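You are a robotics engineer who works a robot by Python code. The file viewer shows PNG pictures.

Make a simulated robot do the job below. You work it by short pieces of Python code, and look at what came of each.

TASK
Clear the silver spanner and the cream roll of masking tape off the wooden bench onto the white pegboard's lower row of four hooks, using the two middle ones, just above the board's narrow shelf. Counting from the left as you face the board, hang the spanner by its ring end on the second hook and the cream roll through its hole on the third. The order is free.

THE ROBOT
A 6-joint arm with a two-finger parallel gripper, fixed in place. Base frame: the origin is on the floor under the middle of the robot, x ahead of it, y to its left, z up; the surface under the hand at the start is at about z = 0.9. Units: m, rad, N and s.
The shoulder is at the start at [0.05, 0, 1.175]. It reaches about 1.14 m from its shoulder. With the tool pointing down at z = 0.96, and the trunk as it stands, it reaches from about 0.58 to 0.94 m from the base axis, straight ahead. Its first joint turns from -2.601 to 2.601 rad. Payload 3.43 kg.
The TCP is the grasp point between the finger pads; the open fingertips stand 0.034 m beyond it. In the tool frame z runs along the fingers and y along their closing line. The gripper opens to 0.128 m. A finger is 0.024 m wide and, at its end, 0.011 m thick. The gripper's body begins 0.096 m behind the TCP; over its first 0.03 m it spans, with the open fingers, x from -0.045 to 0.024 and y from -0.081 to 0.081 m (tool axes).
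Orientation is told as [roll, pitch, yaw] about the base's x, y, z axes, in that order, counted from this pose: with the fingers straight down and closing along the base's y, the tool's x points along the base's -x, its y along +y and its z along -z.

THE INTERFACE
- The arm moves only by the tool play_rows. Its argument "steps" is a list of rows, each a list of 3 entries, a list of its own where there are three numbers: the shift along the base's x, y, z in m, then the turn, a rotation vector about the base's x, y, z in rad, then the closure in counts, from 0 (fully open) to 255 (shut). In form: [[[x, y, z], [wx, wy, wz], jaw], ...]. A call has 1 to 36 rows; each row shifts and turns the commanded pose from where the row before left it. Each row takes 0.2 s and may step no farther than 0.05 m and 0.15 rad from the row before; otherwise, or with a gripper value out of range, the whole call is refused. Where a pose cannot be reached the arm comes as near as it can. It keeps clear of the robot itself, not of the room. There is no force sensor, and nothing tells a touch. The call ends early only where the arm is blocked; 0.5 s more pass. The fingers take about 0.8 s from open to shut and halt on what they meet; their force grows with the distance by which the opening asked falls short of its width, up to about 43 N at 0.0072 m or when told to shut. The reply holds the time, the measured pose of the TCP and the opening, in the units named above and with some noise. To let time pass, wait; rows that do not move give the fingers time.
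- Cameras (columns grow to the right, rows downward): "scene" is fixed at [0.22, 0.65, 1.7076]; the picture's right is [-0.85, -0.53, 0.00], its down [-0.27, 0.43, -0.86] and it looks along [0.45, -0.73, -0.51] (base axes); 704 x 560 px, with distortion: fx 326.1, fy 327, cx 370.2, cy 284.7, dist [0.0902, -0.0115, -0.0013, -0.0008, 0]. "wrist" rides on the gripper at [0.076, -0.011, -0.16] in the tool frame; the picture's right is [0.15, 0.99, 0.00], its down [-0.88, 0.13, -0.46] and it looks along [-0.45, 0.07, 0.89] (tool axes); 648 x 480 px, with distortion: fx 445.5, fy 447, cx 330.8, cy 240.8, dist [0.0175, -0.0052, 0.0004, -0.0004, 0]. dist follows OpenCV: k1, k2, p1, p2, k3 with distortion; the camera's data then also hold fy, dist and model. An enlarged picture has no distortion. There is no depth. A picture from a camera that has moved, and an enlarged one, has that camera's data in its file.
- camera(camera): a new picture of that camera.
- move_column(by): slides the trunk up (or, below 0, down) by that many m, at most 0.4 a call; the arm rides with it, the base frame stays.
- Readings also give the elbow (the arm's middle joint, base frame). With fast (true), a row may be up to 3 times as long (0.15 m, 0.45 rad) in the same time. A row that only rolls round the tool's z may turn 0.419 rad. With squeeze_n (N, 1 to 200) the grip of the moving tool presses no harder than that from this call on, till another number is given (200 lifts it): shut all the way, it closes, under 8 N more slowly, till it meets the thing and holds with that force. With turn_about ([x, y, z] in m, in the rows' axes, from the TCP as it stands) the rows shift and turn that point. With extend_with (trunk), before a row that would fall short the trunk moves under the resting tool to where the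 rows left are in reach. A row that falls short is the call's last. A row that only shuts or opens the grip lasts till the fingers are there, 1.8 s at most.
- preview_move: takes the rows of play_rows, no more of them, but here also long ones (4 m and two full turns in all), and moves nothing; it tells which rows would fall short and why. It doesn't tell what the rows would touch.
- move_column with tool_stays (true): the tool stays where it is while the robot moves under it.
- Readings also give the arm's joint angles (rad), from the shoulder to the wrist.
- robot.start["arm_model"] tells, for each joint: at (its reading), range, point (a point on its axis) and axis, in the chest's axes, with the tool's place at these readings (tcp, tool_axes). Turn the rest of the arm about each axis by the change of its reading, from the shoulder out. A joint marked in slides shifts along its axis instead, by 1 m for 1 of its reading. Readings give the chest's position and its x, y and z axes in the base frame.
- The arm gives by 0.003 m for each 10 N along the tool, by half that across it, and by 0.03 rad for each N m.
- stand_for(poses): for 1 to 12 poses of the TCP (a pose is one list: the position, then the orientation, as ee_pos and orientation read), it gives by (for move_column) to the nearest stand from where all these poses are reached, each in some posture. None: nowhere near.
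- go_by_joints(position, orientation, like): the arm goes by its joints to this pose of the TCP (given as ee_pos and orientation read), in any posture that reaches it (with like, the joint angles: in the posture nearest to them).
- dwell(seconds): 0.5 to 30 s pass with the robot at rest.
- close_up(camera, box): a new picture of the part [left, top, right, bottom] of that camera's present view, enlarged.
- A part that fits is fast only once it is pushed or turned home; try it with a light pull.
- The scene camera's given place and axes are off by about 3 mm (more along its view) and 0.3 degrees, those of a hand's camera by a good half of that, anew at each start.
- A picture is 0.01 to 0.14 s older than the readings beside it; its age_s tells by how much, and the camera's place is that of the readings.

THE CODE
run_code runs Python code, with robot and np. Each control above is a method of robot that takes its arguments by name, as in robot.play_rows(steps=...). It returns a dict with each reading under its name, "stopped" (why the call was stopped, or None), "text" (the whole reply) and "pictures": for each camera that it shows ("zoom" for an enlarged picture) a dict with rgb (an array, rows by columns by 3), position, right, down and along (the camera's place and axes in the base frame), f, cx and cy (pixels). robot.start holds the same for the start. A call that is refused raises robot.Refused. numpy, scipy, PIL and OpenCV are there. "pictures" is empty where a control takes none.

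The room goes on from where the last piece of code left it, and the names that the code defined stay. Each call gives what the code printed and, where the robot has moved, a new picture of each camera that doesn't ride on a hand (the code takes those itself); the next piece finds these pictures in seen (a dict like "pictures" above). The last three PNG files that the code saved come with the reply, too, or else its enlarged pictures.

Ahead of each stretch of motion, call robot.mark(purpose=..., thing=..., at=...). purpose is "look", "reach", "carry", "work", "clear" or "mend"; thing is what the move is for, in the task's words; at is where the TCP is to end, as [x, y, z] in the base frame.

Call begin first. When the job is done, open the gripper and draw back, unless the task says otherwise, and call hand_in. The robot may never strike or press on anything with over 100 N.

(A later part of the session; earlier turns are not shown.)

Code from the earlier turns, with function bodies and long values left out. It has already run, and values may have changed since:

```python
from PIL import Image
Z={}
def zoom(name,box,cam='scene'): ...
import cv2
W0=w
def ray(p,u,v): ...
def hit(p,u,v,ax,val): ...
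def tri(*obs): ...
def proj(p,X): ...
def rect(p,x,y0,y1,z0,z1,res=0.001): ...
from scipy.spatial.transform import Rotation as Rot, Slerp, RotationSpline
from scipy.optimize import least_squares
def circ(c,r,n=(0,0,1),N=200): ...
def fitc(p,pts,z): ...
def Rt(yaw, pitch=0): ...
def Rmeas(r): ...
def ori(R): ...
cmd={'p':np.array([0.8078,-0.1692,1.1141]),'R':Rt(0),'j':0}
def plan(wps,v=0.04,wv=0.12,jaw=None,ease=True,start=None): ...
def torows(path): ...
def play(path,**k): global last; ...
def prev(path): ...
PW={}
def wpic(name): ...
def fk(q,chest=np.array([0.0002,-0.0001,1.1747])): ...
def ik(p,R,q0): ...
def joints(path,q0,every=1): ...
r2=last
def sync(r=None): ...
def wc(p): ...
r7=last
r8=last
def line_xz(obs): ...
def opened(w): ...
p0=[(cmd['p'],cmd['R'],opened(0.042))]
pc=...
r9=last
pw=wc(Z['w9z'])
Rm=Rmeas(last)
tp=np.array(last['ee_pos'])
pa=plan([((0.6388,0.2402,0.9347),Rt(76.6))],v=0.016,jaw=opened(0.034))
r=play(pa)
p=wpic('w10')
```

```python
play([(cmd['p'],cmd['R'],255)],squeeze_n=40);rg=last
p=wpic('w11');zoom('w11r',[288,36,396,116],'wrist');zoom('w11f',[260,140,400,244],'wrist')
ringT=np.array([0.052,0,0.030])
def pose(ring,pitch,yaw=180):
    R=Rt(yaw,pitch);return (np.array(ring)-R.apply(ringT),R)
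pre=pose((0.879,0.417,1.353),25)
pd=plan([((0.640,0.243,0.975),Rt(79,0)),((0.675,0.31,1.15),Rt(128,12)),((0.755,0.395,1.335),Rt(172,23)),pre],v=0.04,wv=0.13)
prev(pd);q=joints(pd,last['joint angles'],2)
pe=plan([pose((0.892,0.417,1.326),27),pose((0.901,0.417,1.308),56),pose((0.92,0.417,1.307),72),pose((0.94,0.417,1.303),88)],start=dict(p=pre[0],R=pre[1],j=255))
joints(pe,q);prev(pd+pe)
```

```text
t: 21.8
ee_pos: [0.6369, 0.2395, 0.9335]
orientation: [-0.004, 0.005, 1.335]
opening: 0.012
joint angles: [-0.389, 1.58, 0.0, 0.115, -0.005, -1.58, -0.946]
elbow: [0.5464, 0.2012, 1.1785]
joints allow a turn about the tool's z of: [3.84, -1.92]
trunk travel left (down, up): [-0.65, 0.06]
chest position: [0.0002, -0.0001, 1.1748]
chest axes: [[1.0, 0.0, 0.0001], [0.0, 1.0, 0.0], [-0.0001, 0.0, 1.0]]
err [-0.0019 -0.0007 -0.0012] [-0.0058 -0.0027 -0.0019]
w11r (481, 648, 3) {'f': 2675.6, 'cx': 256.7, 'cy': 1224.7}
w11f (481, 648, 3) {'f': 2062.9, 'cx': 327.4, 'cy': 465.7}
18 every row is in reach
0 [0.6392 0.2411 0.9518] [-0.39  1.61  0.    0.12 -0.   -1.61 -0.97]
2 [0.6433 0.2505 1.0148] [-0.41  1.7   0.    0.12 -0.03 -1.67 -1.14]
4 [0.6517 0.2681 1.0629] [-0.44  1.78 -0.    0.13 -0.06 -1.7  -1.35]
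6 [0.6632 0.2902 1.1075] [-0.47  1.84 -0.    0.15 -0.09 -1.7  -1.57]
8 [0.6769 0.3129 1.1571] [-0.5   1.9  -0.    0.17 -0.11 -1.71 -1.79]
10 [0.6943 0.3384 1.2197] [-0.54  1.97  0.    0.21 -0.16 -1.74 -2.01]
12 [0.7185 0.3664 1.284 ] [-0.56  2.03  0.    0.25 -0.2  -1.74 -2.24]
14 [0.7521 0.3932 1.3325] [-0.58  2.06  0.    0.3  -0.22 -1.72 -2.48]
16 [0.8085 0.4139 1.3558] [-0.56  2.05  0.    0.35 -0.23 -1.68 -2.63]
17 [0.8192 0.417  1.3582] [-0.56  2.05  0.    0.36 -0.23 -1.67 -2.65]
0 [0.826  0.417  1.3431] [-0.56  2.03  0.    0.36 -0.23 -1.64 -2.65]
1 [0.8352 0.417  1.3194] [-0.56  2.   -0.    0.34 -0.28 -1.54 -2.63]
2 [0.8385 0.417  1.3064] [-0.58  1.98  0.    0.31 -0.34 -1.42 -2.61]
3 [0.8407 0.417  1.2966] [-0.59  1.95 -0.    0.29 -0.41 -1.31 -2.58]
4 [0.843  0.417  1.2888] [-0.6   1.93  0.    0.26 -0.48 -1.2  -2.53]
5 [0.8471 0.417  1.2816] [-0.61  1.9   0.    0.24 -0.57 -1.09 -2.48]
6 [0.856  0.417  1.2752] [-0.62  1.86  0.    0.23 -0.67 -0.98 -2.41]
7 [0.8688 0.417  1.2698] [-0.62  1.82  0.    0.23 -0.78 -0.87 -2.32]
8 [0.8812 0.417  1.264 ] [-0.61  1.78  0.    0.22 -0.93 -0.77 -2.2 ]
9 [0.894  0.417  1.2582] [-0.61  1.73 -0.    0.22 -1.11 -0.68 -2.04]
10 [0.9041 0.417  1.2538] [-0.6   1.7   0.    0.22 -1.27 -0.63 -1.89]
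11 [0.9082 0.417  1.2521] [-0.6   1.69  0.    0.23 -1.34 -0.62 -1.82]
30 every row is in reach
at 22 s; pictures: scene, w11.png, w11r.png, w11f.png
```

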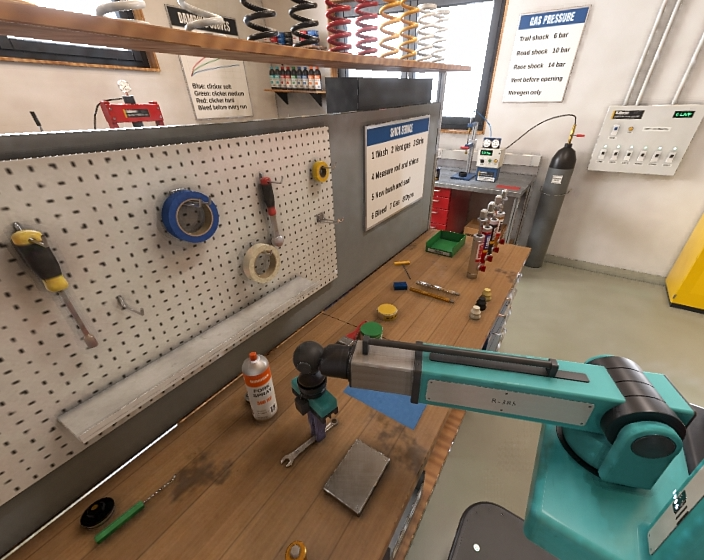

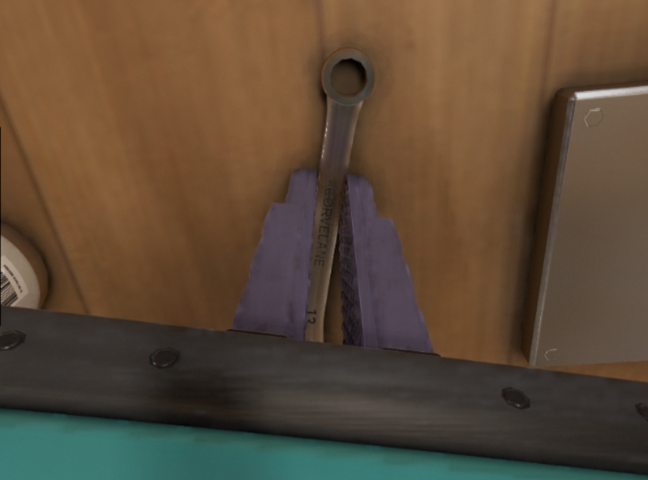

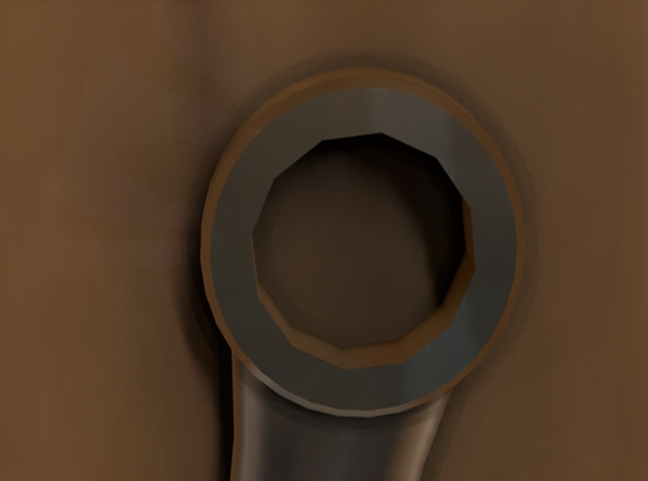

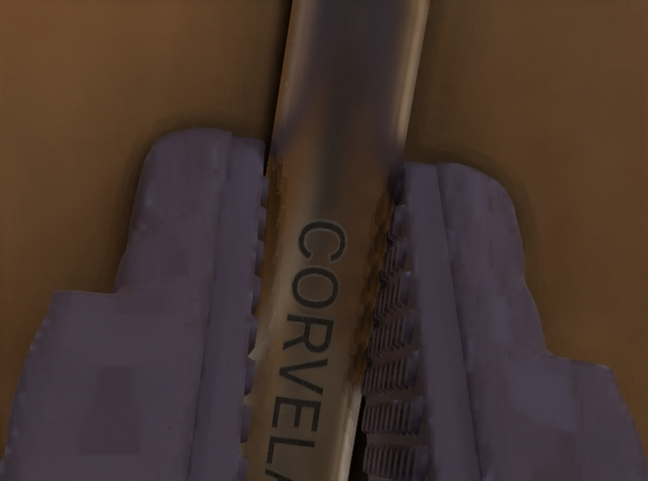

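```python
robot.mark(purpose='carry',thing='silver spanner',at=[0.905,0.417,1.252])
play(pd);r12=last
p=wpic('w12');zoom('w12r',[288,36,396,116],'wrist');zoom('s12',[100,270,190,342]);
```

```text
t: 25.9
ee_pos: [0.8193, 0.4163, 1.3577]
orientation: [0.001, 0.436, 3.141]
opening: 0.012
joint angles: [-0.559, 2.049, 0.0, 0.365, -0.227, -1.67, -2.648]
elbow: [0.6414, 0.369, 1.5364]
joints allow a turn about the tool's z of: [5.585, -0.349]
trunk travel left (down, up): [-0.65, 0.06]
chest position: [0.0002, 0.0, 1.1747]
chest axes: [[1.0, 0.0, 0.0001], [0.0, 1.0, -0.0001], [-0.0001, 0.0001, 1.0]]
err [ 0.0001 -0.0007 -0.0005] [-0.0009  0.0003 -0.001 ]
w12r (481, 648, 3) {'f': 2675.6, 'cx': 256.7, 'cy': 1224.7}
s12 (563, 704, 3) {'f': 2630.0, 'cx': 2092.6, 'cy': 114.1}
at 26 s; pictures: scene, w12.png, w12r.png, s12.png
```

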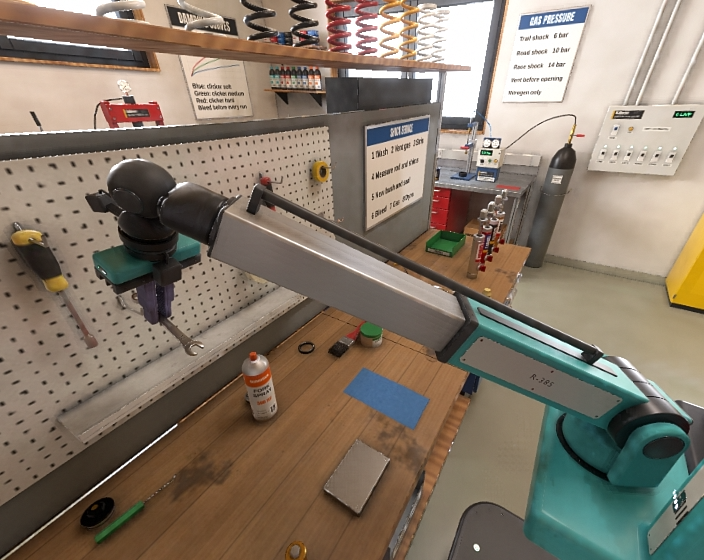

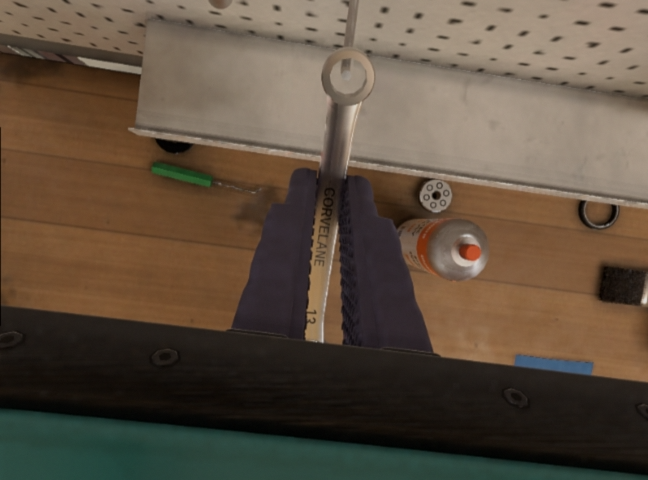

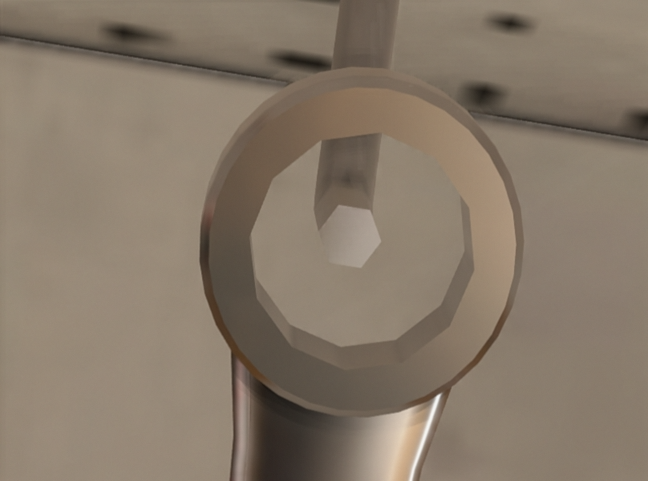

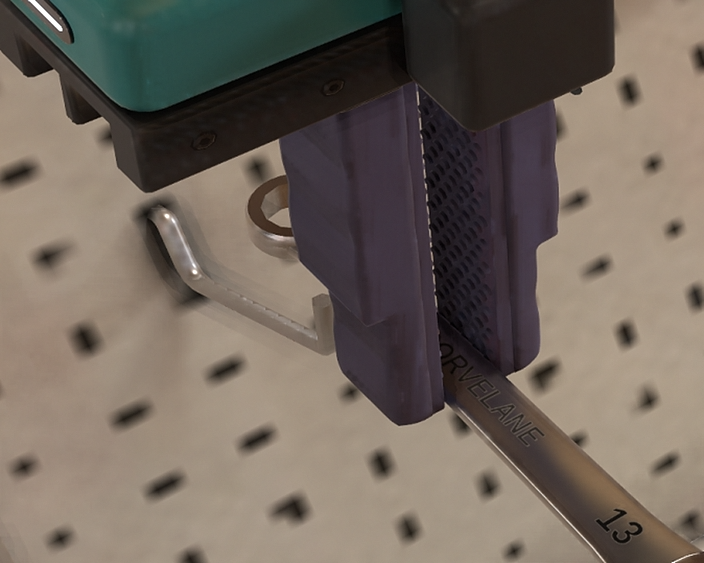

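```python
Rm=Rmeas(last);tp=np.array(last['ee_pos'])
V=np.array([(250,237),(272,179),(322,140),(381,133),(436,157),(470,205),(473,264),(450,324),(402,362),(343,369),(290,346),(257,296)],float)
pw=wc(Z['w12r'])
def totool(p,r):
    R=Rmeas(r);t=np.array(r['ee_pos']);q=dict(p);q['position']=R.inv().apply(np.array(p['position'])-t)
    for k in('right','down','along'):q[k]=R.inv().apply(p[k])
    return q
pt=totool(pw,last);print(pt['position'],pt['along'])
for z in (0.024,0.0255,0.027):print(z,fitc(pt,V,z))
ringtop=np.r_[fitc(pt,V,0.0255)[0][:2],0.0255]
tipX,res=tri((pw,350,236),(Z['h2'],503,332));print('tip',tipX,res,'tool',Rm.inv().apply(tipX-tp))
rt=tp+Rm.apply(ringtop);print('ringtop',rt)
im=Z['s12']['rgb'].copy()
for r_ in (0.0074,0.0103):
  for u,v in proj(Z['s12'],circ(rt,r_,Rm.apply([0,0,1]),N=40)): cv2.circle(im,(int(round(u)),int(round(v))),1,(0,255,0),-1)
for q in [(0.012,0.017,0.034),(-0.012,0.017,0.034),(-0.012,0.006,0.034),(-0.012,-0.006,0.034),(0.012,-0.017,0.034),(-0.012,-0.017,0.034)]:
  u,v=proj(Z['s12'],tp+Rm.apply(q))[0];cv2.circle(im,(int(round(u)),int(round(v))),1,(255,0,0),-1)
Image.fromarray(im[140:440,200:560]).resize((1080,900),Image.BICUBIC).save('o.png')
ps=wc(PW['w12'])
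print('back',line_xz([(Z['sh'],300,182),(wc(Z['w8s']),175,185),(wc(Z['w7s']),150,215),(ps,450,67)]))
print('lip',line_xz([(Z['sh'],400,349),(wc(Z['w8s']),385,235),(wc(Z['w7s']),290,225),(ps,450,177)]))
zoom('w12s',[360,20,540,200],'wrist');
```

```text
[ 0.0743 -0.008  -0.16  ] [-0.4514  0.0652  0.89  ]
0.024 (array([0.0524, 0.0019, 0.0074]), np.float64(0.00012544460352266994))
0.0255 (array([0.0522, 0.002 , 0.0075]), np.float64(0.00012646718410301312))
0.027 (array([0.052 , 0.0021, 0.0075]), np.float64(0.00012748976468149754))
tip [0.8891 0.4165 1.3281] [0.0031, 0.0031] tool [ 0.0507 -0.0003  0.0563]
ringtop [0.8774 0.4142 1.3566]
back (array([0.9729, 1.1388]), array([ 0.0028, -0.0009, -0.0013, -0.0007]))
lip (array([0.8745, 1.1535]), array([ 0.0017, -0.0007, -0.0009, -0.0002]))
w12s (481, 648, 3) {'f': 1199.0, 'cx': 4.1, 'cy': 590.2}
at 26 s; pictures: o.png, w12s.png
```

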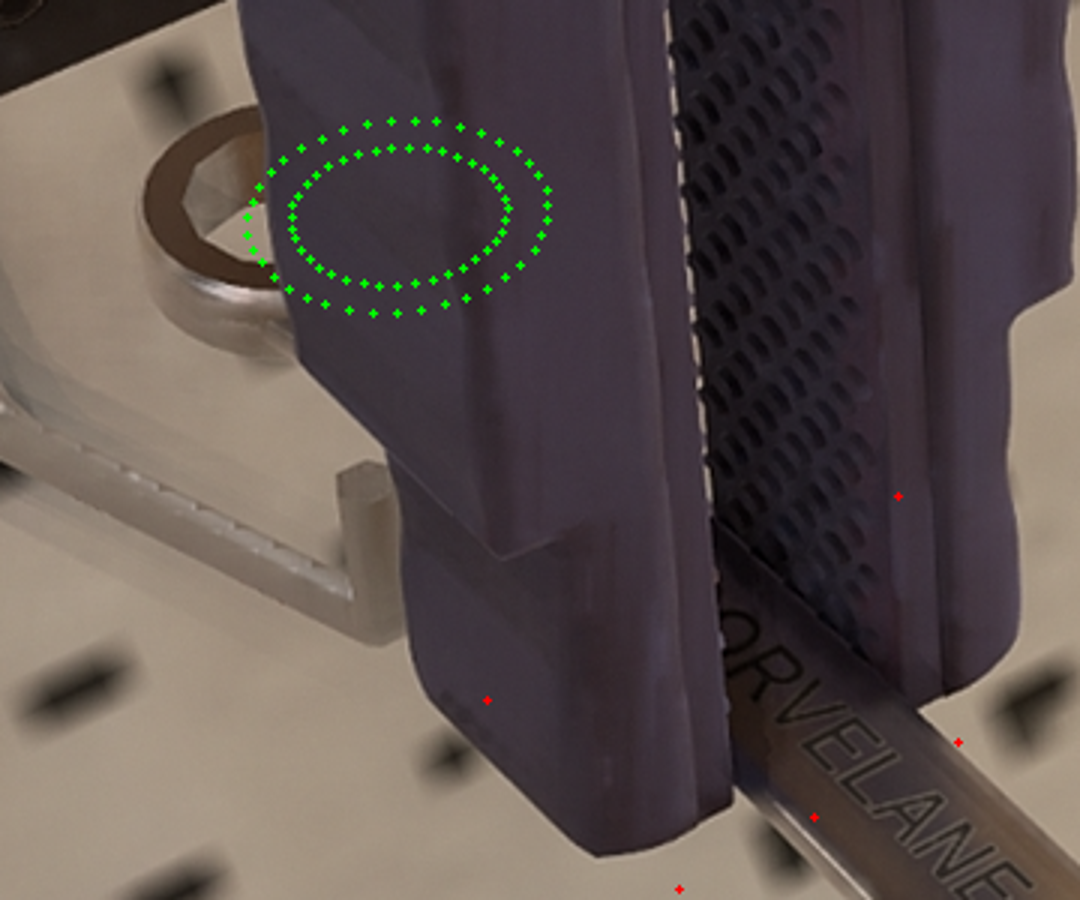

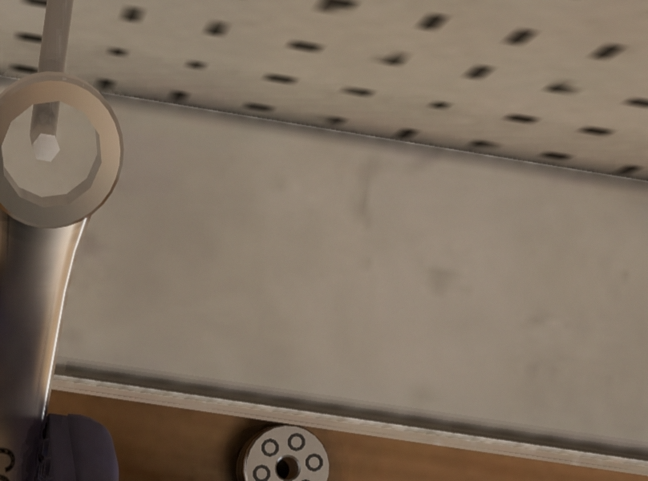

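```python
zoom('s12z',[115,283,165,323]);zoom('w12t',[300,0,408,80],'wrist')
print(proj(wc(Z['w11f']),np.array(rg['ee_pos'])+Rmeas(rg).apply([0.012,0,0.031])))
```

```text
s12z (563, 704, 3) {'f': 4761.6, 'cx': 3577.8, 'cy': 21.5}
w12t (481, 648, 3) {'f': 2677.7, 'cx': 184.7, 'cy': 1439.7}
[[333.1561 142.0177]]
at 26 s; pictures: s12z.png, w12t.png
```

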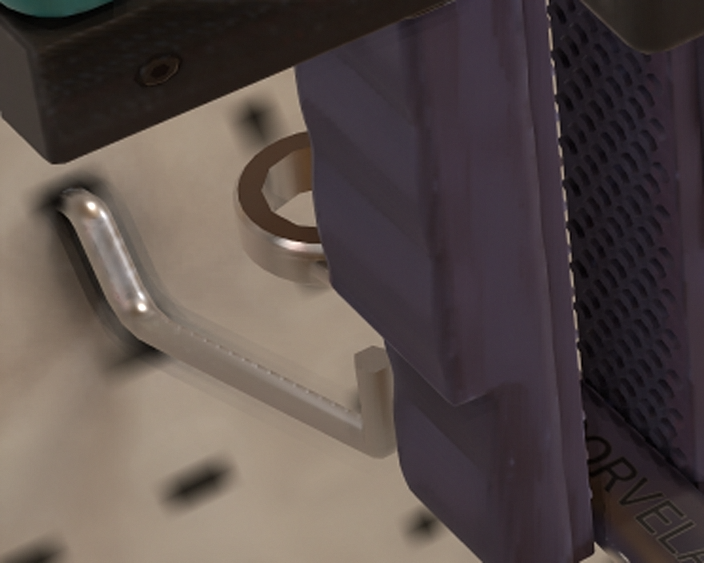

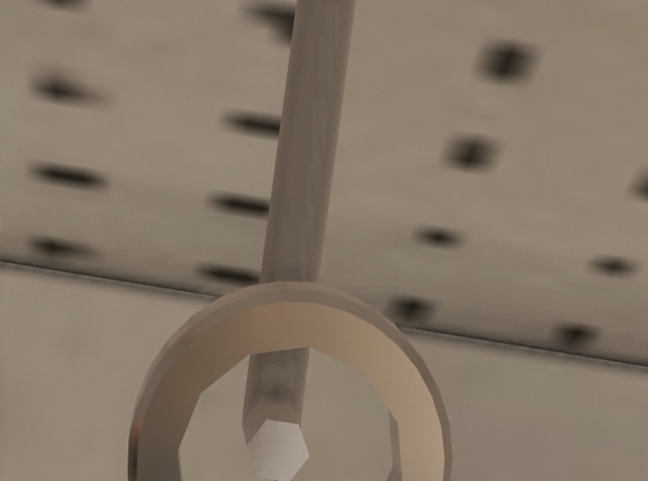

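```python
sz=Z['s12z'];n=Rm.apply([0,0,1])
def shifted(p,a):
    q=dict(p);o,d=ray(p,330,190);e1=np.cross(d,[0,0,1]);e1/=np.linalg.norm(e1);e2=np.cross(d,e1)
    q['position']=np.array(p['position'])+a[0]*e1+a[1]*e2;return q
inn=np.array([(262,188),(270,168),(290,153),(274,211),(296,223)],float);out=np.array([(238,187),(255,155),(300,132),(262,227),(310,243)],float)
def f(a):
    q=shifted(sz,a);r=[]
    for pts,rad in((inn,0.0075),(out,0.0097)):
        for u,v in pts:
            o,d=ray(q,u,v);X=o+d*((rt-o)@n)/(d@n);r.append(np.linalg.norm(X-rt)-rad)
    return np.array(r)*1000
s=least_squares(f,[0.007,0.0],x_scale=0.001);print(s.x,s.fun);sh=s.x
q=shifted(sz,sh);print(proj(q,rt))
h2=shifted(Z['h2'],sh)
tipX,res=tri((pw,350,236),(h2,503,332));print('tip',tipX,res,'tool',Rm.inv().apply(tipX-tp))
# shank line from the wrist picture
wt=wc(Z['w12t'])
def on_line(pa_,uv,pb_,uv1,uv2):
    o,d=ray(pa_,*uv);o2,d1=ray(pb_,*uv1);_,d2=ray(pb_,*uv2);N=np.cross(d1,d2);return o+d*((o2-o)@N)/(d@N)
print('bend',on_line(h2,(514,414),wt,(326,0),(274,405)),'elbow',on_line(h2,(264,290),wt,(326,0),(274,405)))
for uv in [(326,0),(308,140),(291,275),(274,405)]:print(hit(wt,*uv,2,1.309))
for uv in [(514,414),(264,290),(503,332)]:print(hit(h2,*uv,1,tipX[1]))
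print('tip diam',[np.linalg.norm(hit(pt,*a,2,0.056)-hit(pt,*b,2,0.056)) for a,b in [((318,231),(381,240)),((339,205),(361,268)),((371,210),(330,263))]])
```

```text
[0.0062 0.0042] [-0.2488 -0.216  -0.1999 -0.302  -0.1822  0.2209  0.3342  0.4473  0.2148
  0.5696]
[[327.2648 184.4782]]
tip [0.8895 0.4132 1.3229] [0.0002, 0.0002] tool [0.049  0.003  0.0613]
bend [0.8961 0.4134 1.3065] elbow [0.967  0.4134 1.3025]
[0.9312 0.4136 1.309 ]
[0.9197 0.4136 1.309 ]
[0.9086 0.4135 1.309 ]
[0.8979 0.4135 1.309 ]
[0.8966 0.4132 1.3062]
[0.9678 0.4132 1.3021]
[0.8888 0.4132 1.3232]
tip diam [np.float64(0.004857805779458206), np.float64(0.004865772376935294), np.float64(0.004898789668718017)]
at 26 s; pictures: none, as the robot has not moved
```

```python
p9=PW['w9']
Image.fromarray(p9['rgb'][285:345,270:340]).resize((840,720),Image.BICUBIC).save('o1.png')
zoom('w12e',[110,0,290,160],'wrist')
zoom('se',[45,395,125,459]);
```

```text
w12e (481, 648, 3) {'f': 1350.3, 'cx': 718.4, 'cy': 724.2}
se (563, 704, 3) {'f': 2985.8, 'cx': 2790.5, 'cy': -939.2}
at 26 s; pictures: o1.png, w12e.png, se.png
```

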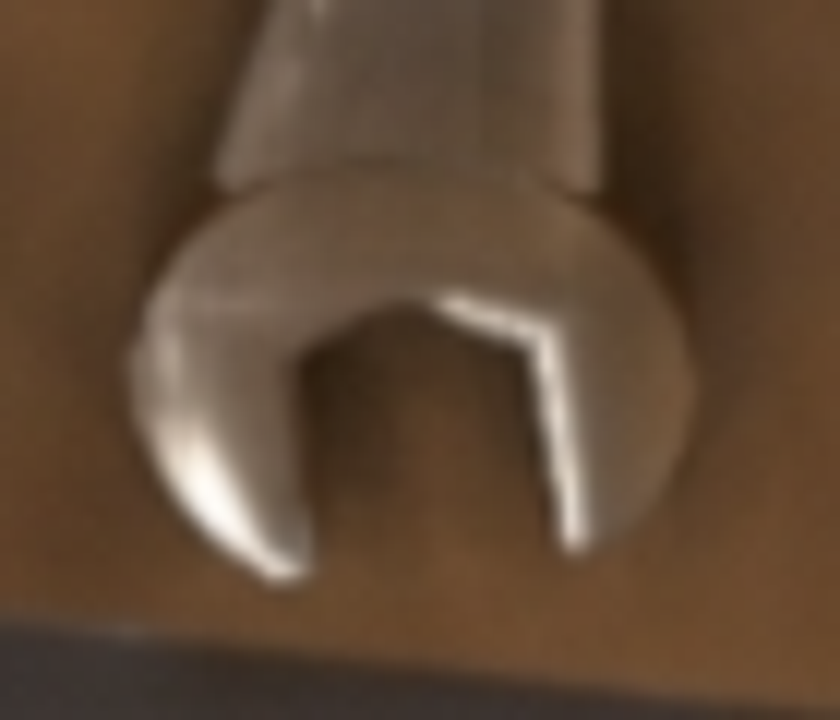

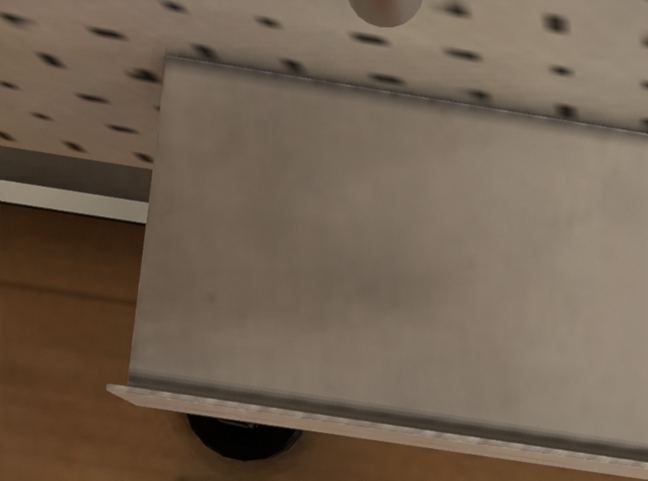

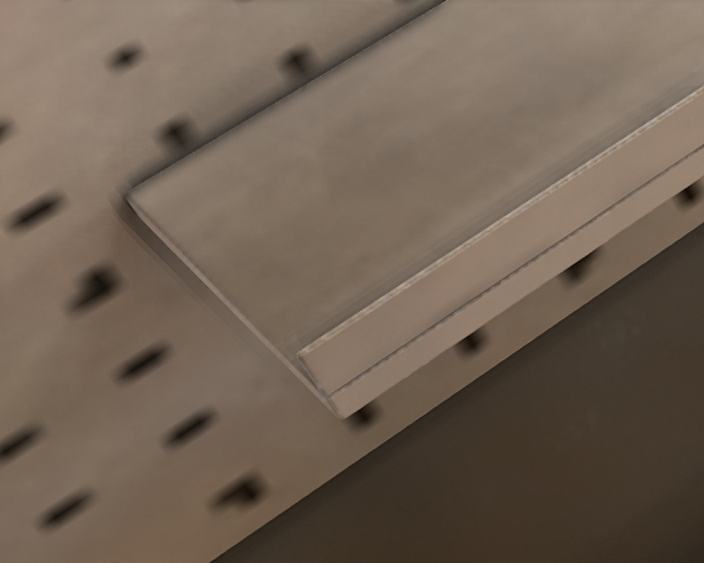

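```python
RD={'0':robot.start,'2':r2,'7':r7,'8':r8,'9':r9,'11':rg,'12':r12}
keys=list(RD)
def cam(p,k,a):
    q=dict(p)
    if k=='S':
        dR=Rot.from_rotvec(a[3:6]);q['position']=np.array(p['position'])+a[0:3]
    else:
        R=Rmeas(RD[k]);i=12+6*keys.index(k)
        dR=Rot.from_rotvec(R.apply(a[9:12])+a[i+3:i+6]);q['position']=np.array(p['position'])+R.apply(a[6:9])+a[i:i+3]+np.cross(a[i+3:i+6],np.array(p['position'])-RD[k]['ee_pos'])
    for n_ in('right','down','along'):q[n_]=dR.apply(p[n_])
    return q
def tpnt(k,x,a):
    i=12+6*keys.index(k);return np.array(RD[k]['ee_pos'])+a[i:i+3]+(Rot.from_rotvec(a[i+3:i+6])*Rmeas(RD[k])).apply(x)
OB={'brush':[(Z['d'],'S',443,188),(W0,'0',253,84)],
'ferr':[(Z['d'],'S',281,300),(W0,'0',440,143)],
'ring':[(Z['e'],'S',559,148),(Z['ws1'],'2',391.6,233.4),(Z['w9r'],'9',325,241)],
'jaw':[(Z['e3'],'S',164,402),(PW['w9'],'9',270+300/12-.5,285+572/12-.5)],
't3':[(Z['h3'],'S',487,304),(Z['w7h'],'7',197,335),(Z['w8h'],'8',54,367)],
'b3':[(Z['h3'],'S',470,381),(Z['w7h'],'7',395,322),(Z['w8h'],'8',333,346)],
'e3':[(Z['h3'],'S',208,316),(Z['w7h'],'7',404,162),(Z['w8h'],'8',567,124)],
't2':[(Z['h2'],'S',503,332),(Z['w12r'],'12',350,236)],
'rh':[(Z['s12z'],'S',327.3,184.5),(Z['w12r'],'12',362,251)],
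'sb':[(Z['se'],'S',128,190),(Z['w12e'],'12',166,55)],
'sl':[(Z['se'],'S',302,357),(Z['w12e'],'12',107,388)],
'sf':[(Z['se'],'S',329,398),(Z['w12e'],'12',137,405)]}
names=list(OB);NA=12+6*len(keys)
X0=np.array([tri(*[(p,u,v) for p,k,u,v in OB[n_]])[0] for n_ in names])
LN={'sb':[(Z['sh'],'S',300,182),(Z['w8s'],'8',175,185),(Z['w7s'],'7',150,215),(Z['w12s'],'12',450,151)],'sl':[(Z['sh'],'S',400,351),(Z['w8s'],'8',388,235),(Z['w7s'],'7',292,225)]}
def res(x):
    a=x[:NA];X=dict(zip(names,x[NA:].reshape(-1,3)));r=[]
    r+=list(a[0:3]/0.003)+list(a[3:6]/0.005)+list(a[6:9]/0.002)+list(a[9:12]/0.003)
    r+=list((a[12:].reshape(-1,6)/np.array([.0004]*3+[.0015]*3)).ravel())
    for n_ in names:
        for p,k,u,v in OB[n_]:
            r+=list((proj(cam(p,k,a),X[n_])[0]-(u,v))/max(1.2,p['f']/1000))
    for n_ in LN:
        for p,k,u,v in LN[n_]:
            o,d=ray(cam(p,k,a),u,v);N=np.array([d[2],0,-d[0]]);N/=np.linalg.norm(N);r.append(N@(X[n_]-o)/0.0007)
    for p,x_,uv in [(Z['wf1'],(0.012,-0.0648,0.034),(312,115)),(Z['wf1'],(-0.012,-0.0648,0.034),(312,380)),(Z['wf2'],(0.012,0.0648,0.034),(273,123)),(Z['wf2'],(-0.012,0.0648,0.034),(198,358))]:
        r+=list((proj(cam(p,'2',a),tpnt('2',x_,a))[0]-uv)/8)
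    r+=list((proj(cam(Z['s12'],'S',a),tpnt('12',(-0.012,0.0065,0.034),a))[0]-(200+735/3,140+797/3))/4)
    r+=list((X['rh']-tpnt('12',(0.052,0.001,0.0255),a))/np.array([.003,.003,.002]))
    r+=[(X['t2'][0]-X['t3'][0])/0.001,(X['t2'][2]-X['t3'][2])/0.0007,(X['sb'][2]-X['sf'][2])/0.0007,(X['sl'][0]-X['sf'][0])/0.0007]
    return np.array(r)
s=least_squares(res,np.r_[np.zeros(NA),X0.ravel()],x_scale=0.001,loss='soft_l1')
A=s.x[:NA];XB=dict(zip(names,s.x[NA:].reshape(-1,3)))
print(s.cost,np.round(s.fun[NA:],1));print(A[:12]);
for n_ in names:print(n_,XB[n_])
print('len',np.linalg.norm(XB['jaw']-XB['ring']),'ring in tool',Rm.inv().apply(XB['rh']-tpnt('12',(0,0,0),A)),'pose corr',A[-6:])
c9=cam(PW['w9'],'9',A);print([np.linalg.norm(hit(c9,270+u/12-.5,285+v/12-.5,2,XB['ring'][2]-0.002)-XB['ring']) for u,v in[(290,582),(578,552)]])
```

```text
36.598065784265486 [ 0.4  0.   0.1  0.2 -0.6 -0.2 -0.1 -0.5 -0.   0.1  0.   0.2  0.1 -0.2
 -0.4 -0.2  0.4 -0.2  0.3 -0.3 -0.3 -1.   0.2  0.6 -1.7  0.8  0.5 -0.1
 -0.3 -0.1  0.1  0.   0.   0.8 -0.  -0.5 -0.1  0.2  0.1 -0.   0.   0.1
 -0.  -0.  -0.6  0.8  0.7  0.3 -0.6  0.   0.3  0.9  4.7 -0.9 -1.9 -0.8
  0.9  0.1 -0.3 -1.2 -0.2 -0.1 -0.   0.2  0.3  0.1  0.4 -0.1 -0.3 -0.3
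  0.9 11.1 -5.2  0.2 -0.3  0.3 -0.2  0.1  1.4  1.2]
[ 0.003  -0.0142 -0.0048  0.0049  0.0017  0.0075 -0.0012  0.0022 -0.0024
 -0.0008  0.0007 -0.0025]
brush [ 0.791  -0.2307  0.913 ]
ferr [ 0.8124 -0.0769  0.9174]
ring [0.6254 0.1877 0.9105]
jaw [0.6691 0.3434 0.9066]
t3 [0.8902 0.084  1.3235]
b3 [0.9007 0.0844 1.305 ]
e3 [0.9677 0.084  1.3017]
t2 [0.89   0.4135 1.3235]
rh [0.8779 0.4144 1.3572]
sb [0.9732 0.5781 1.1368]
sl [0.8758 0.5781 1.1504]
sf [0.8749 0.5759 1.1358]
len 0.16175032100821465 ring in tool [0.0528 0.002  0.0252] pose corr [ 0.0001  0.0002 -0.     -0.0001 -0.0001  0.0003]
[np.float64(0.16116412570279934), np.float64(0.15707462927021604)]
at 26 s; pictures: none, as the robot has not moved
```

```python
import inspect
def res2(x):
    r=res(x);a=x[:NA]
    r[-9:-7]=(proj(cam(Z['s12'],'S',a),tpnt('12',(-0.012,-0.0065,0.034),a))[0]-(200+735/3,140+797/3))/4
    return r
s=least_squares(res2,s.x,x_scale=0.001,loss='soft_l1')
A=s.x[:NA];XB=dict(zip(names,s.x[NA:].reshape(-1,3)))
print(s.cost,np.round(s.fun[NA:],1));print(A[:12]);
for n_ in names:print(n_,XB[n_])
print('len',np.linalg.norm(XB['jaw']-XB['ring']),'ring in tool',Rm.inv().apply(XB['rh']-tpnt('12',(0,0,0),A)),'pose corr',A[-6:])
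c9=cam(PW['w9'],'9',A);print([np.linalg.norm(hit(c9,270+u/12-.5,285+v/12-.5,2,XB['ring'][2]-0.002)-XB['ring']) for u,v in[(290,582),(578,552)]])
ch=cam(Z['h2'],'S',A);print([hit(ch,*uv,1,XB['t2'][1]) for uv in [(503,332),(514,414),(264,290)]])
zoom('s12t',[170,322,220,362]);
```

```text
23.157541698244714 [ 0.1  0.   0.   0.  -0.7 -0.2 -0.1 -0.5  0.2  0.  -0.   0.3  0.1 -0.2
 -0.2 -0.1  0.2 -0.1  0.4 -0.4 -0.3 -1.   0.2  0.6 -1.7  0.7  0.5 -0.1
 -0.3 -0.1  0.1  0.1  0.   0.8 -0.  -0.5  0.4 -0.4 -0.2 -0.1  0.9 -0.2
 -0.2 -0.1 -0.8  0.8  0.8  0.3 -0.5 -0.1  0.2  0.8  4.8 -1.  -2.  -0.8
  0.9  0.1 -0.3 -1.1 -0.3  0.   0.1  0.6  0.4  0.4  0.5  0.2 -0.2  0.1
  1.  -1.4  1.   0.3 -0.3  0.1 -0.1 -0.2  1.6  1.3]
[ 0.0034 -0.011  -0.0065  0.0026  0.0005  0.0049 -0.0011  0.002  -0.0023
 -0.0007  0.0006 -0.0025]
brush [ 0.7907 -0.231   0.9137]
ferr [ 0.8122 -0.0773  0.9177]
ring [0.6256 0.1877 0.9102]
jaw [0.6695 0.3437 0.9063]
t3 [0.8902 0.084  1.3236]
b3 [0.9007 0.0844 1.3052]
e3 [0.9677 0.084  1.3019]
t2 [0.8901 0.4138 1.3235]
rh [0.8781 0.4146 1.3568]
sb [0.9731 0.5782 1.137 ]
sl [0.8758 0.5783 1.1505]
sf [0.8748 0.5762 1.1359]
len 0.1620217095905759 ring in tool [0.0528 0.0017 0.0257] pose corr [ 0.0001  0.0002  0.0001 -0.0002 -0.      0.0006]
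[np.float64(0.16139716245153982), np.float64(0.1572989927528235)]
[array([0.8909, 0.4138, 1.3229]), array([0.8989, 0.4138, 1.3059]), array([0.9706, 0.4138, 1.3012])]
s12t (563, 704, 3) {'f': 4667.5, 'cx': 2790.1, 'cy': -517.7}
at 26 s; pictures: s12t.png
```

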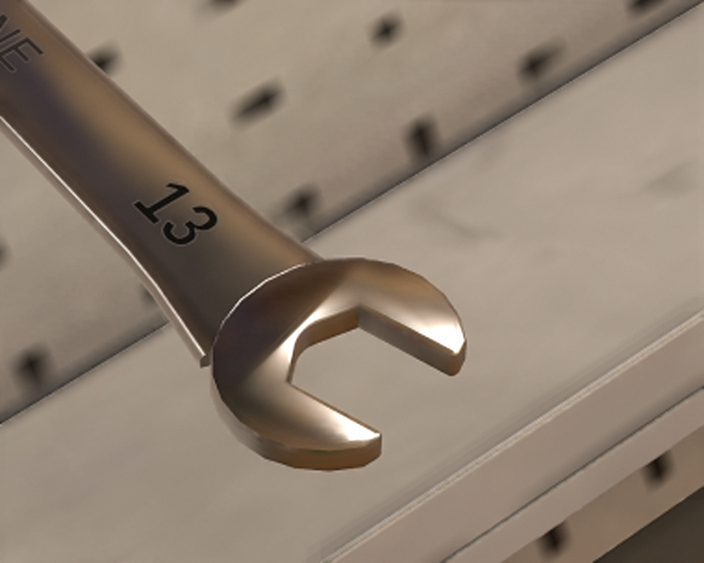

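```python
cs=cam(Z['s12t'],'S',A);n=Rm.apply([0,0,1]);P0=tpnt('12',(0,0,0.0275),A)
for uv in [(465,343),(381,436)]:
    o,d=ray(cs,*uv);X=o+d*((P0-o)@n)/(d@n);print('tail in tool',Rm.inv().apply(X-tpnt('12',(0,0,0),A)))
ringT=np.array([0.0526,0.0018,0.0301]);YH=0.4137
TIP=np.array([0.8900,1.3233]);BEND=np.array([0.8986,1.3056]);ELB=np.array([0.969,1.3017])
wire=np.vstack([np.linspace(TIP,BEND,60),np.linspace(BEND,ELB,200),np.linspace(ELB,ELB+[0.001,0.021],60)])
def clear(c,pitch):
    t=np.radians(pitch);ex=np.array([np.cos(t),np.sin(t)]);ez=np.array([np.sin(t),-np.cos(t)])
    w_=wire-c;r=np.abs(w_@ex);a=np.abs(w_@ez)
    dr=np.maximum(np.maximum(0.00725-r,r-0.0104),0);da=np.maximum(a-0.0045,0)
    return np.hypot(dr,da).min()-0.0025
def tail(c,pitch):
    t=np.radians(pitch);return c-0.162*np.array([np.cos(t),np.sin(t)])
u1=(BEND-TIP)/np.linalg.norm(BEND-TIP);u2=(ELB-BEND)/np.linalg.norm(ELB-BEND)
KP=[(TIP-0.008*u1,26),(TIP+0.006*u1,28),(TIP+0.011*u1+[0.0003,0.0002],36),(BEND+[-0.0012,0.0046],46),(BEND+[0.0012,0.0019],56),(BEND+0.005*u2+[0,0.0008],63),(BEND+0.012*u2,65),(BEND+0.049*u2,65),(BEND+0.047*u2,72),(BEND+0.03*u2,81),(BEND+0.012*u2,89)]
for (c,t),(c2,t2) in zip(KP,KP[1:]+KP[-1:]):print(c,t,round(clear(c,t)*1e3,1),round(clear((c+c2)/2,(t+t2)/2)*1e3,1),tail(c,t))
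def rp(c,t,off=np.zeros(3)):
    p_,R_=pose((c[0],YH,c[1]),t);return (p_+off,R_)
```

```text
tail in tool [-0.1056  0.0144  0.0275]
tail in tool [-0.1104 -0.0013  0.0275]
[0.8865 1.3305] 26 5.5 4.7 [0.7409 1.2595]
[0.8926 1.3179] 28 4.6 4.1 [0.7496 1.2418]
[0.8951 1.3136] 36 3.5 2.7 [0.764  1.2184]
[0.8974 1.3102] 46 2.3 2.2 [0.7849 1.1937]
[0.8998 1.3075] 56 2.5 2.1 [0.8092 1.1732]
[0.9036 1.3061] 63 2.0 2.0 [0.83   1.1618]
[0.9106 1.3049] 65 2.6 2.6 [0.8421 1.1581]
[0.9475 1.3029] 65 2.6 3.0 [0.8791 1.1561]
[0.9455 1.303 ] 72 3.4 3.8 [0.8955 1.1489]
[0.9286 1.3039] 81 4.3 4.6 [0.9032 1.1439]
[0.9106 1.3049] 89 4.6 4.6 [0.9078 1.143 ]
at 26 s; pictures: none, as the robot has not moved
```

```python
off=np.array([0,0.0003,0.0003])
pa=plan([rp(*KP[0],off),rp(*KP[1],off)],v=0.01,wv=0.06)
play(pa);r13=last
def ringnow(): return np.array(last['ee_pos'])+Rmeas(last).apply(ringT)
print('ring',ringnow(),'want',KP[1],YH)
zoom('w13r',[288,36,396,116],'wrist');zoom('s13z',[115,283,165,323]);
```

```text
t: 27.6
ee_pos: [0.832, 0.416, 1.3211]
orientation: [0.001, 0.489, 3.139]
opening: 0.012
joint angles: [-0.559, 2.004, 0.0, 0.346, -0.251, -1.581, -2.639]
elbow: [0.6381, 0.3697, 1.4976]
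joints allow a turn about the tool's z of: [5.585, -0.349]
trunk travel left (down, up): [-0.65, 0.06]
chest position: [0.0003, -0.0001, 1.1747]
chest axes: [[1.0, 0.0, 0.0], [0.0, 1.0, 0.0], [0.0, 0.0, 1.0]]
err [-0.      0.0002  0.001 ] [-0.0009 -0.0003 -0.0031]
ring [0.8926 0.414  1.3192] want (array([0.8926, 1.3179]), 28) 0.4137
w13r (481, 648, 3) {'f': 2675.6, 'cx': 256.7, 'cy': 1224.7}
s13z (563, 704, 3) {'f': 4761.6, 'cx': 3577.8, 'cy': 21.5}
at 28 s; pictures: scene, w13r.png, s13z.png
```

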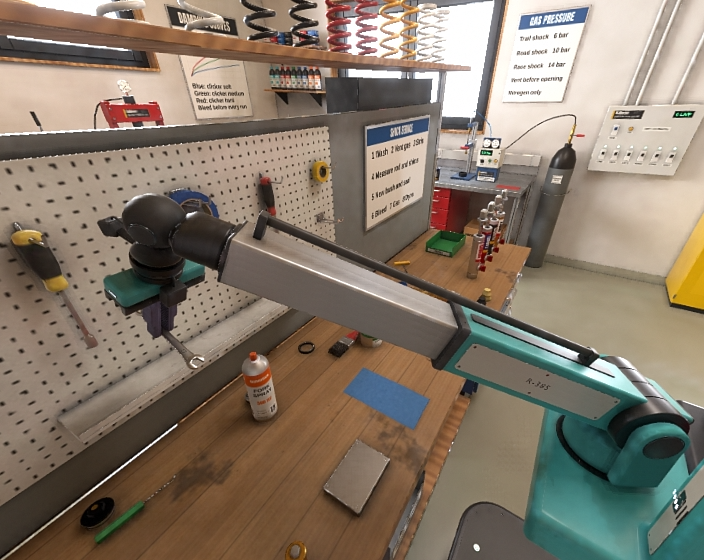

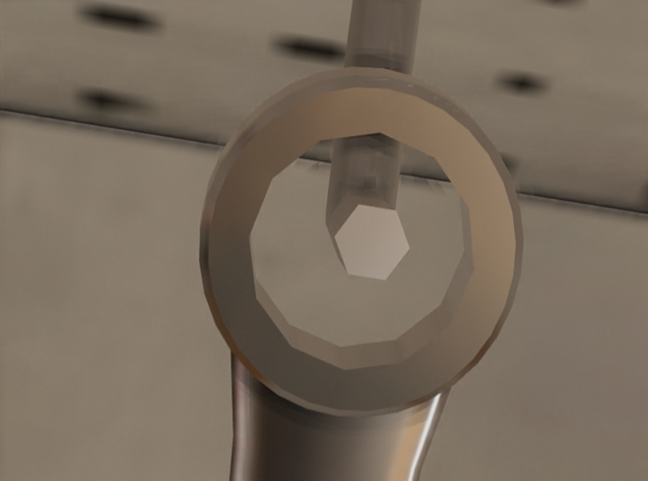

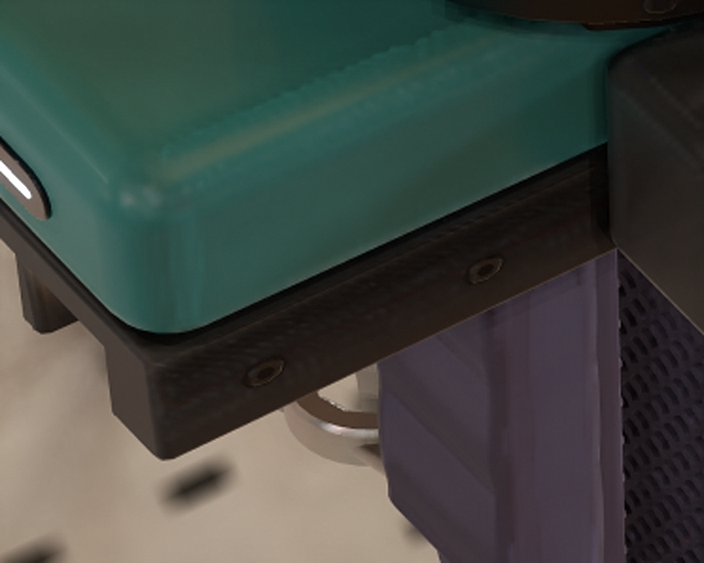

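```python
YH=0.4134;off=np.array([0.0002,0,-0.0003])
def ringpath(kps,off,dv=0.004,dt=5.0):
    out=[]
    for (c,t),(c2,t2) in zip(kps,kps[1:]):
        n=max(1,int(np.ceil(max(np.linalg.norm(c2-c)/dv,abs(t2-t)/dt)-1e-6)))
        for i in range(1,n+1):out.append((*rp(c+(c2-c)*i/n,t+(t2-t)*i/n,off),255))
    return out
pa=ringpath(KP[1:6],off,dv=0.005,dt=5)
print(len(pa));play(pa);r14=last
print('ring',ringnow(),'want',KP[5],YH)
zoom('w14r',[288,36,396,116],'wrist');zoom('s14z',[115,283,165,323]);
```

```text
8
t: 29.6
ee_pos: [0.8515, 0.4158, 1.2723]
orientation: [0.002, 1.102, -3.138]
opening: 0.012
joint angles: [-0.62, 1.855, 0.0, 0.225, -0.682, -0.965, -2.396]
elbow: [0.5547, 0.3588, 1.355]
joints allow a turn about the tool's z of: [5.411, -0.524]
trunk travel left (down, up): [-0.65, 0.06]
chest position: [0.0003, 0.0001, 1.1748]
chest axes: [[1.0, 0.0, 0.0], [0.0, 1.0, -0.0002], [0.0, 0.0002, 1.0]]
err [-0.0016  0.0006 -0.0003] [-0.0009 -0.0024  0.0018]
ring [0.9021 0.4141 1.3056] want (array([0.9036, 1.3061]), 63) 0.4134
w14r (481, 648, 3) {'f': 2675.6, 'cx': 256.7, 'cy': 1224.7}
s14z (563, 704, 3) {'f': 4761.6, 'cx': 3577.8, 'cy': 21.5}
at 30 s; pictures: scene, w14r.png, s14z.png
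```

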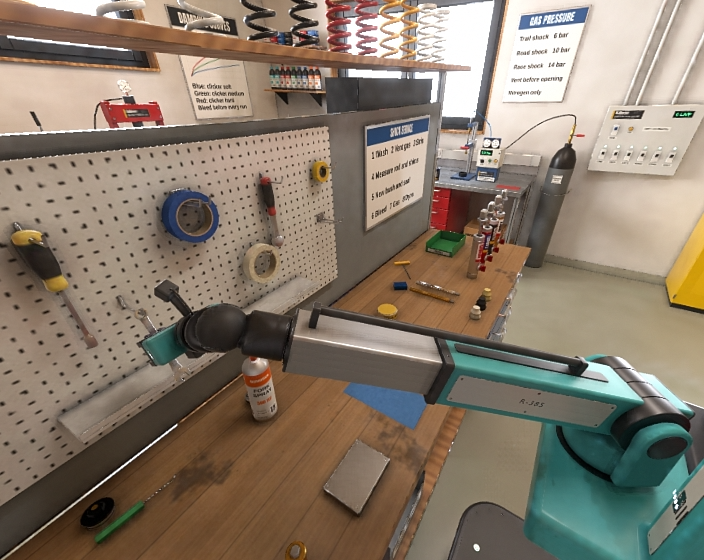

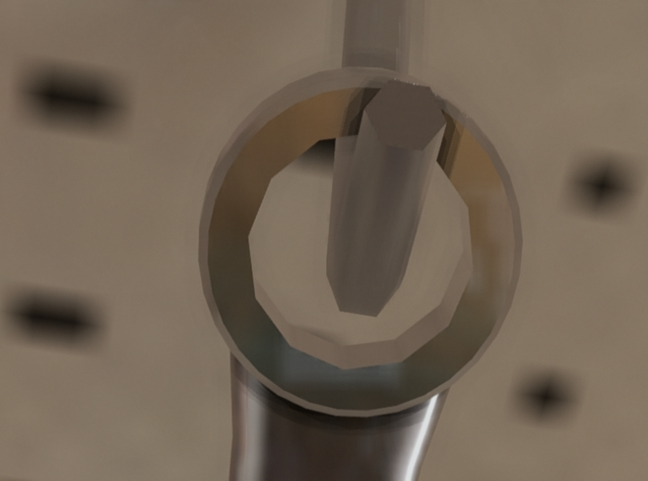

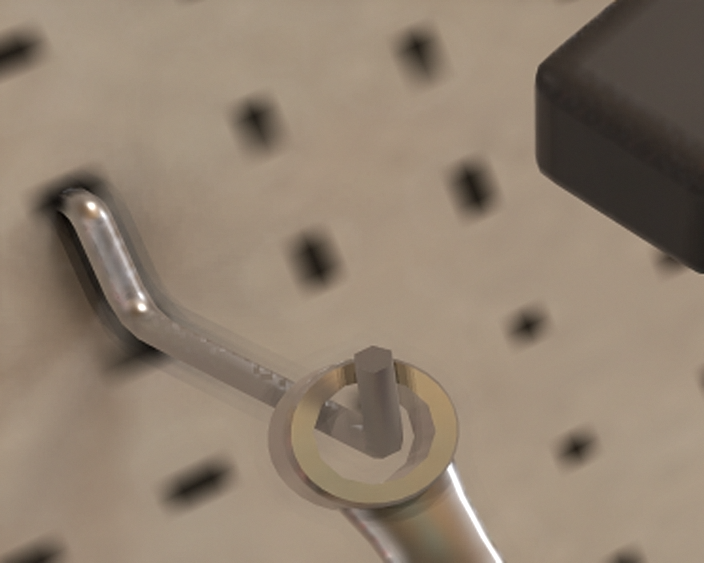

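```python
def camr(p,r):
    RD['12'],keep=r,RD['12'];a=A.copy();a[-6:]=0;q=cam(p,'12',a);RD['12']=keep;return q
print(tri((camr(Z['w12r'],r12),350,236),(camr(Z['w13r'],r13),372,242),(camr(Z['w14r'],r14),404,116)))
c14=camr(Z['w14r'],r14)
print('pred tip,bend',proj(c14,[[TIP[0],YH,TIP[1]],[BEND[0],YH,BEND[1]]]),'ringtop',proj(c14,np.array(last['ee_pos'])+Rmeas(last).apply(ringT-[0,0,0.0045])))
cs=cam(Z['s14z'],'S',A)
print('scene pred tip',proj(cs,[TIP[0],YH,TIP[1]]),'ringtop',proj(cs,np.array(last['ee_pos'])+Rmeas(last).apply(ringT-[0,0,0.0045])))
```

```text
(array([0.8896, 0.4135, 1.3243]), [0.0001, 0.0005, 0.0006])
pred tip,bend [[392.8591 126.0772]
 [351.2359 293.7236]] ringtop [[345.2926 269.8429]]
scene pred tip [[378.7375 357.7487]] ringtop [[380.6563 433.9815]]
at 30 s; pictures: none, as the robot has not moved
```

```python
off=np.array([0.0005,-0.0003,0.0])
K2=[KP[5],KP[6],(BEND+0.046*u2,65),(BEND+0.049*u2,68),(BEND+0.044*u2,74),(BEND+0.028*u2,82),(BEND+0.014*u2,88.5),(BEND+0.013*u2+[0,-0.002],89.5)]
pa=ringpath(K2,off,dv=0.0095,dt=4.5)
print(len(pa));play(pa);r15=last
print('ring',ringnow(),'want',K2[-1],YH)
zoom('w15r',[288,36,396,116],'wrist');zoom('s15z',[115,283,165,323]);zoom('s15t',[105,290,225,400]);
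```

```text
13
t: 32.5
ee_pos: [0.8806, 0.4137, 1.2511]
orientation: [0.305, 1.562, -2.836]
opening: 0.012
joint angles: [-0.618, 1.679, 0.0, 0.201, -1.405, -0.627, -1.772]
elbow: [0.5521, 0.3557, 1.2422]
joints allow a turn about the tool's z of: [4.712, -1.222]
trunk travel left (down, up): [-0.65, 0.06]
chest position: [0.0004, 0.0, 1.1747]
chest axes: [[1.0, 0.0, -0.0001], [0.0, 1.0, -0.0001], [0.0001, 0.0001, 1.0]]
err [-0.0009 -0.0012  0.0006] [-0.0026 -0.0003  0.0006]
ring [0.9111 0.4121 1.3035] want (array([0.9116, 1.3029]), 89.5) 0.4134
w15r (481, 648, 3) {'f': 2675.6, 'cx': 256.7, 'cy': 1224.7}
s15z (563, 704, 3) {'f': 4761.6, 'cx': 3577.8, 'cy': 21.5}
s15t (563, 704, 3) {'f': 1718.9, 'cx': 1388.9, 'cy': -27.9}
at 33 s; pictures: scene, w15r.png, s15z.png, s15t.png
```

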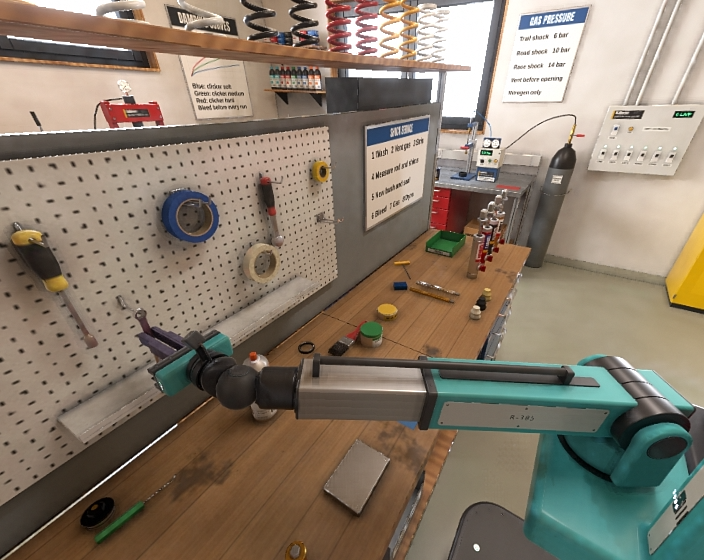

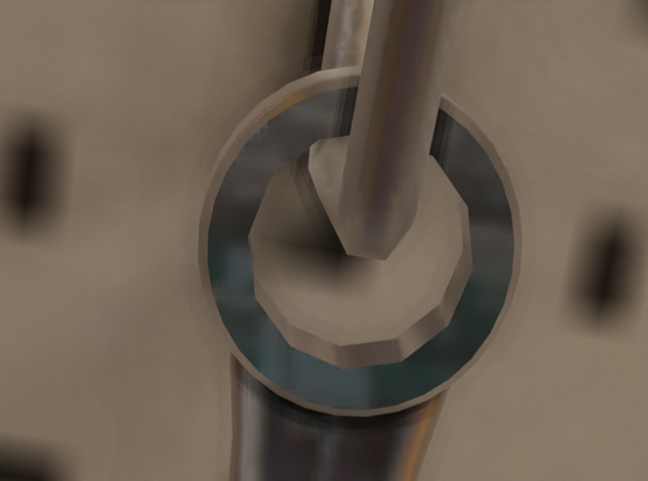

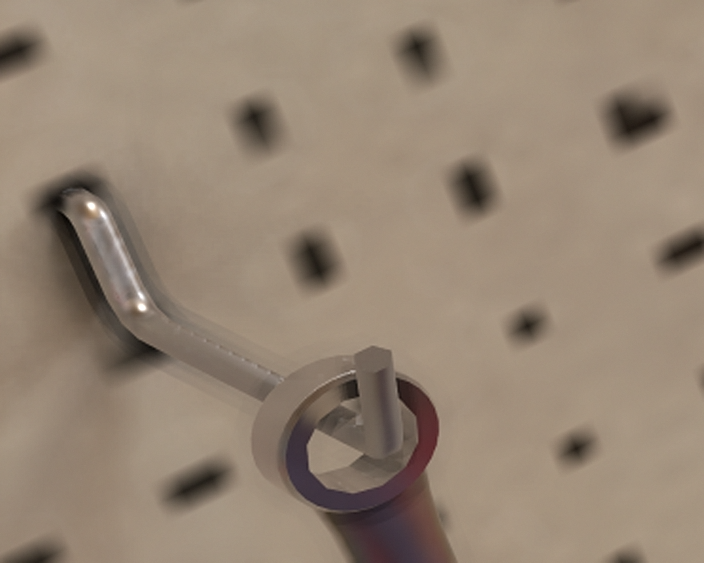

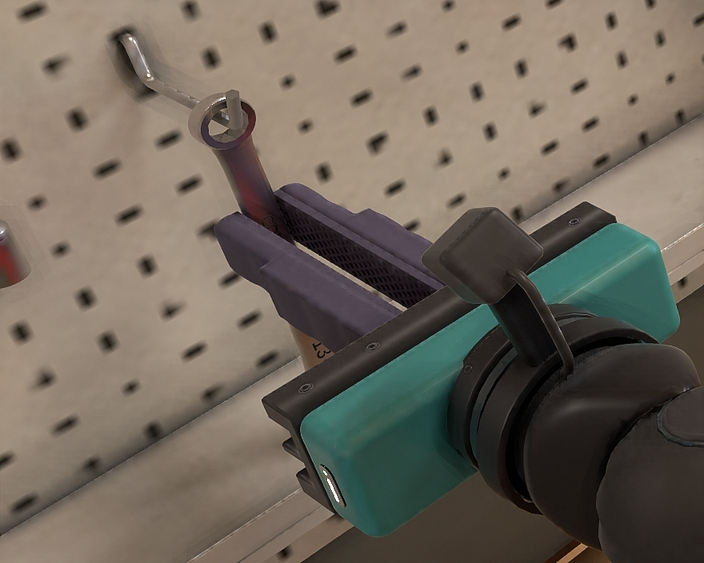

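```python
robot.mark(purpose='clear',thing='silver spanner',at=[0.75,0.385,1.255])
p0=[(cmd['p'],cmd['R'],opened(0.04))]
st=dict(p=cmd['p'],R=cmd['R'],j=opened(0.04))
pc=plan([((0.845,cmd['p'][1],1.2505),Rt(180,89.5)),((0.75,0.385,1.255),Rt(180,86))],v=0.035,start=st,jaw=lambda t:opened(0.04) if t<0.3 else 0)
play(p0+pc,squeeze_n=200);r16=last
wpic('w16');zoom('s16',[100,280,240,420]);zoom('s16t',[150,350,200,390]);
```

```text
t: 35.2
ee_pos: [0.7486, 0.3851, 1.256]
orientation: [0.013, 1.503, -3.125]
opening: 0.1283
joint angles: [-0.703, 1.735, 0.0, 0.082, -1.281, -0.738, -1.895]
elbow: [0.428, 0.3201, 1.2584]
joints allow a turn about the tool's z of: [4.887, -1.047]
trunk travel left (down, up): [-0.65, 0.06]
chest position: [0.0002, 0.0, 1.1747]
chest axes: [[1.0, 0.0, 0.0001], [0.0, 1.0, -0.0001], [-0.0001, 0.0001, 1.0]]
err [-0.0014  0.0001  0.001 ] [-0.0009 -0.002   0.0036]
s16 (563, 704, 3) {'f': 1349.6, 'cx': 1144.7, 'cy': 18.9}
s16t (563, 704, 3) {'f': 4686.1, 'cx': 3058.9, 'cy': -903.0}
at 35 s; pictures: scene, w16.png, s16.png, s16t.png
```

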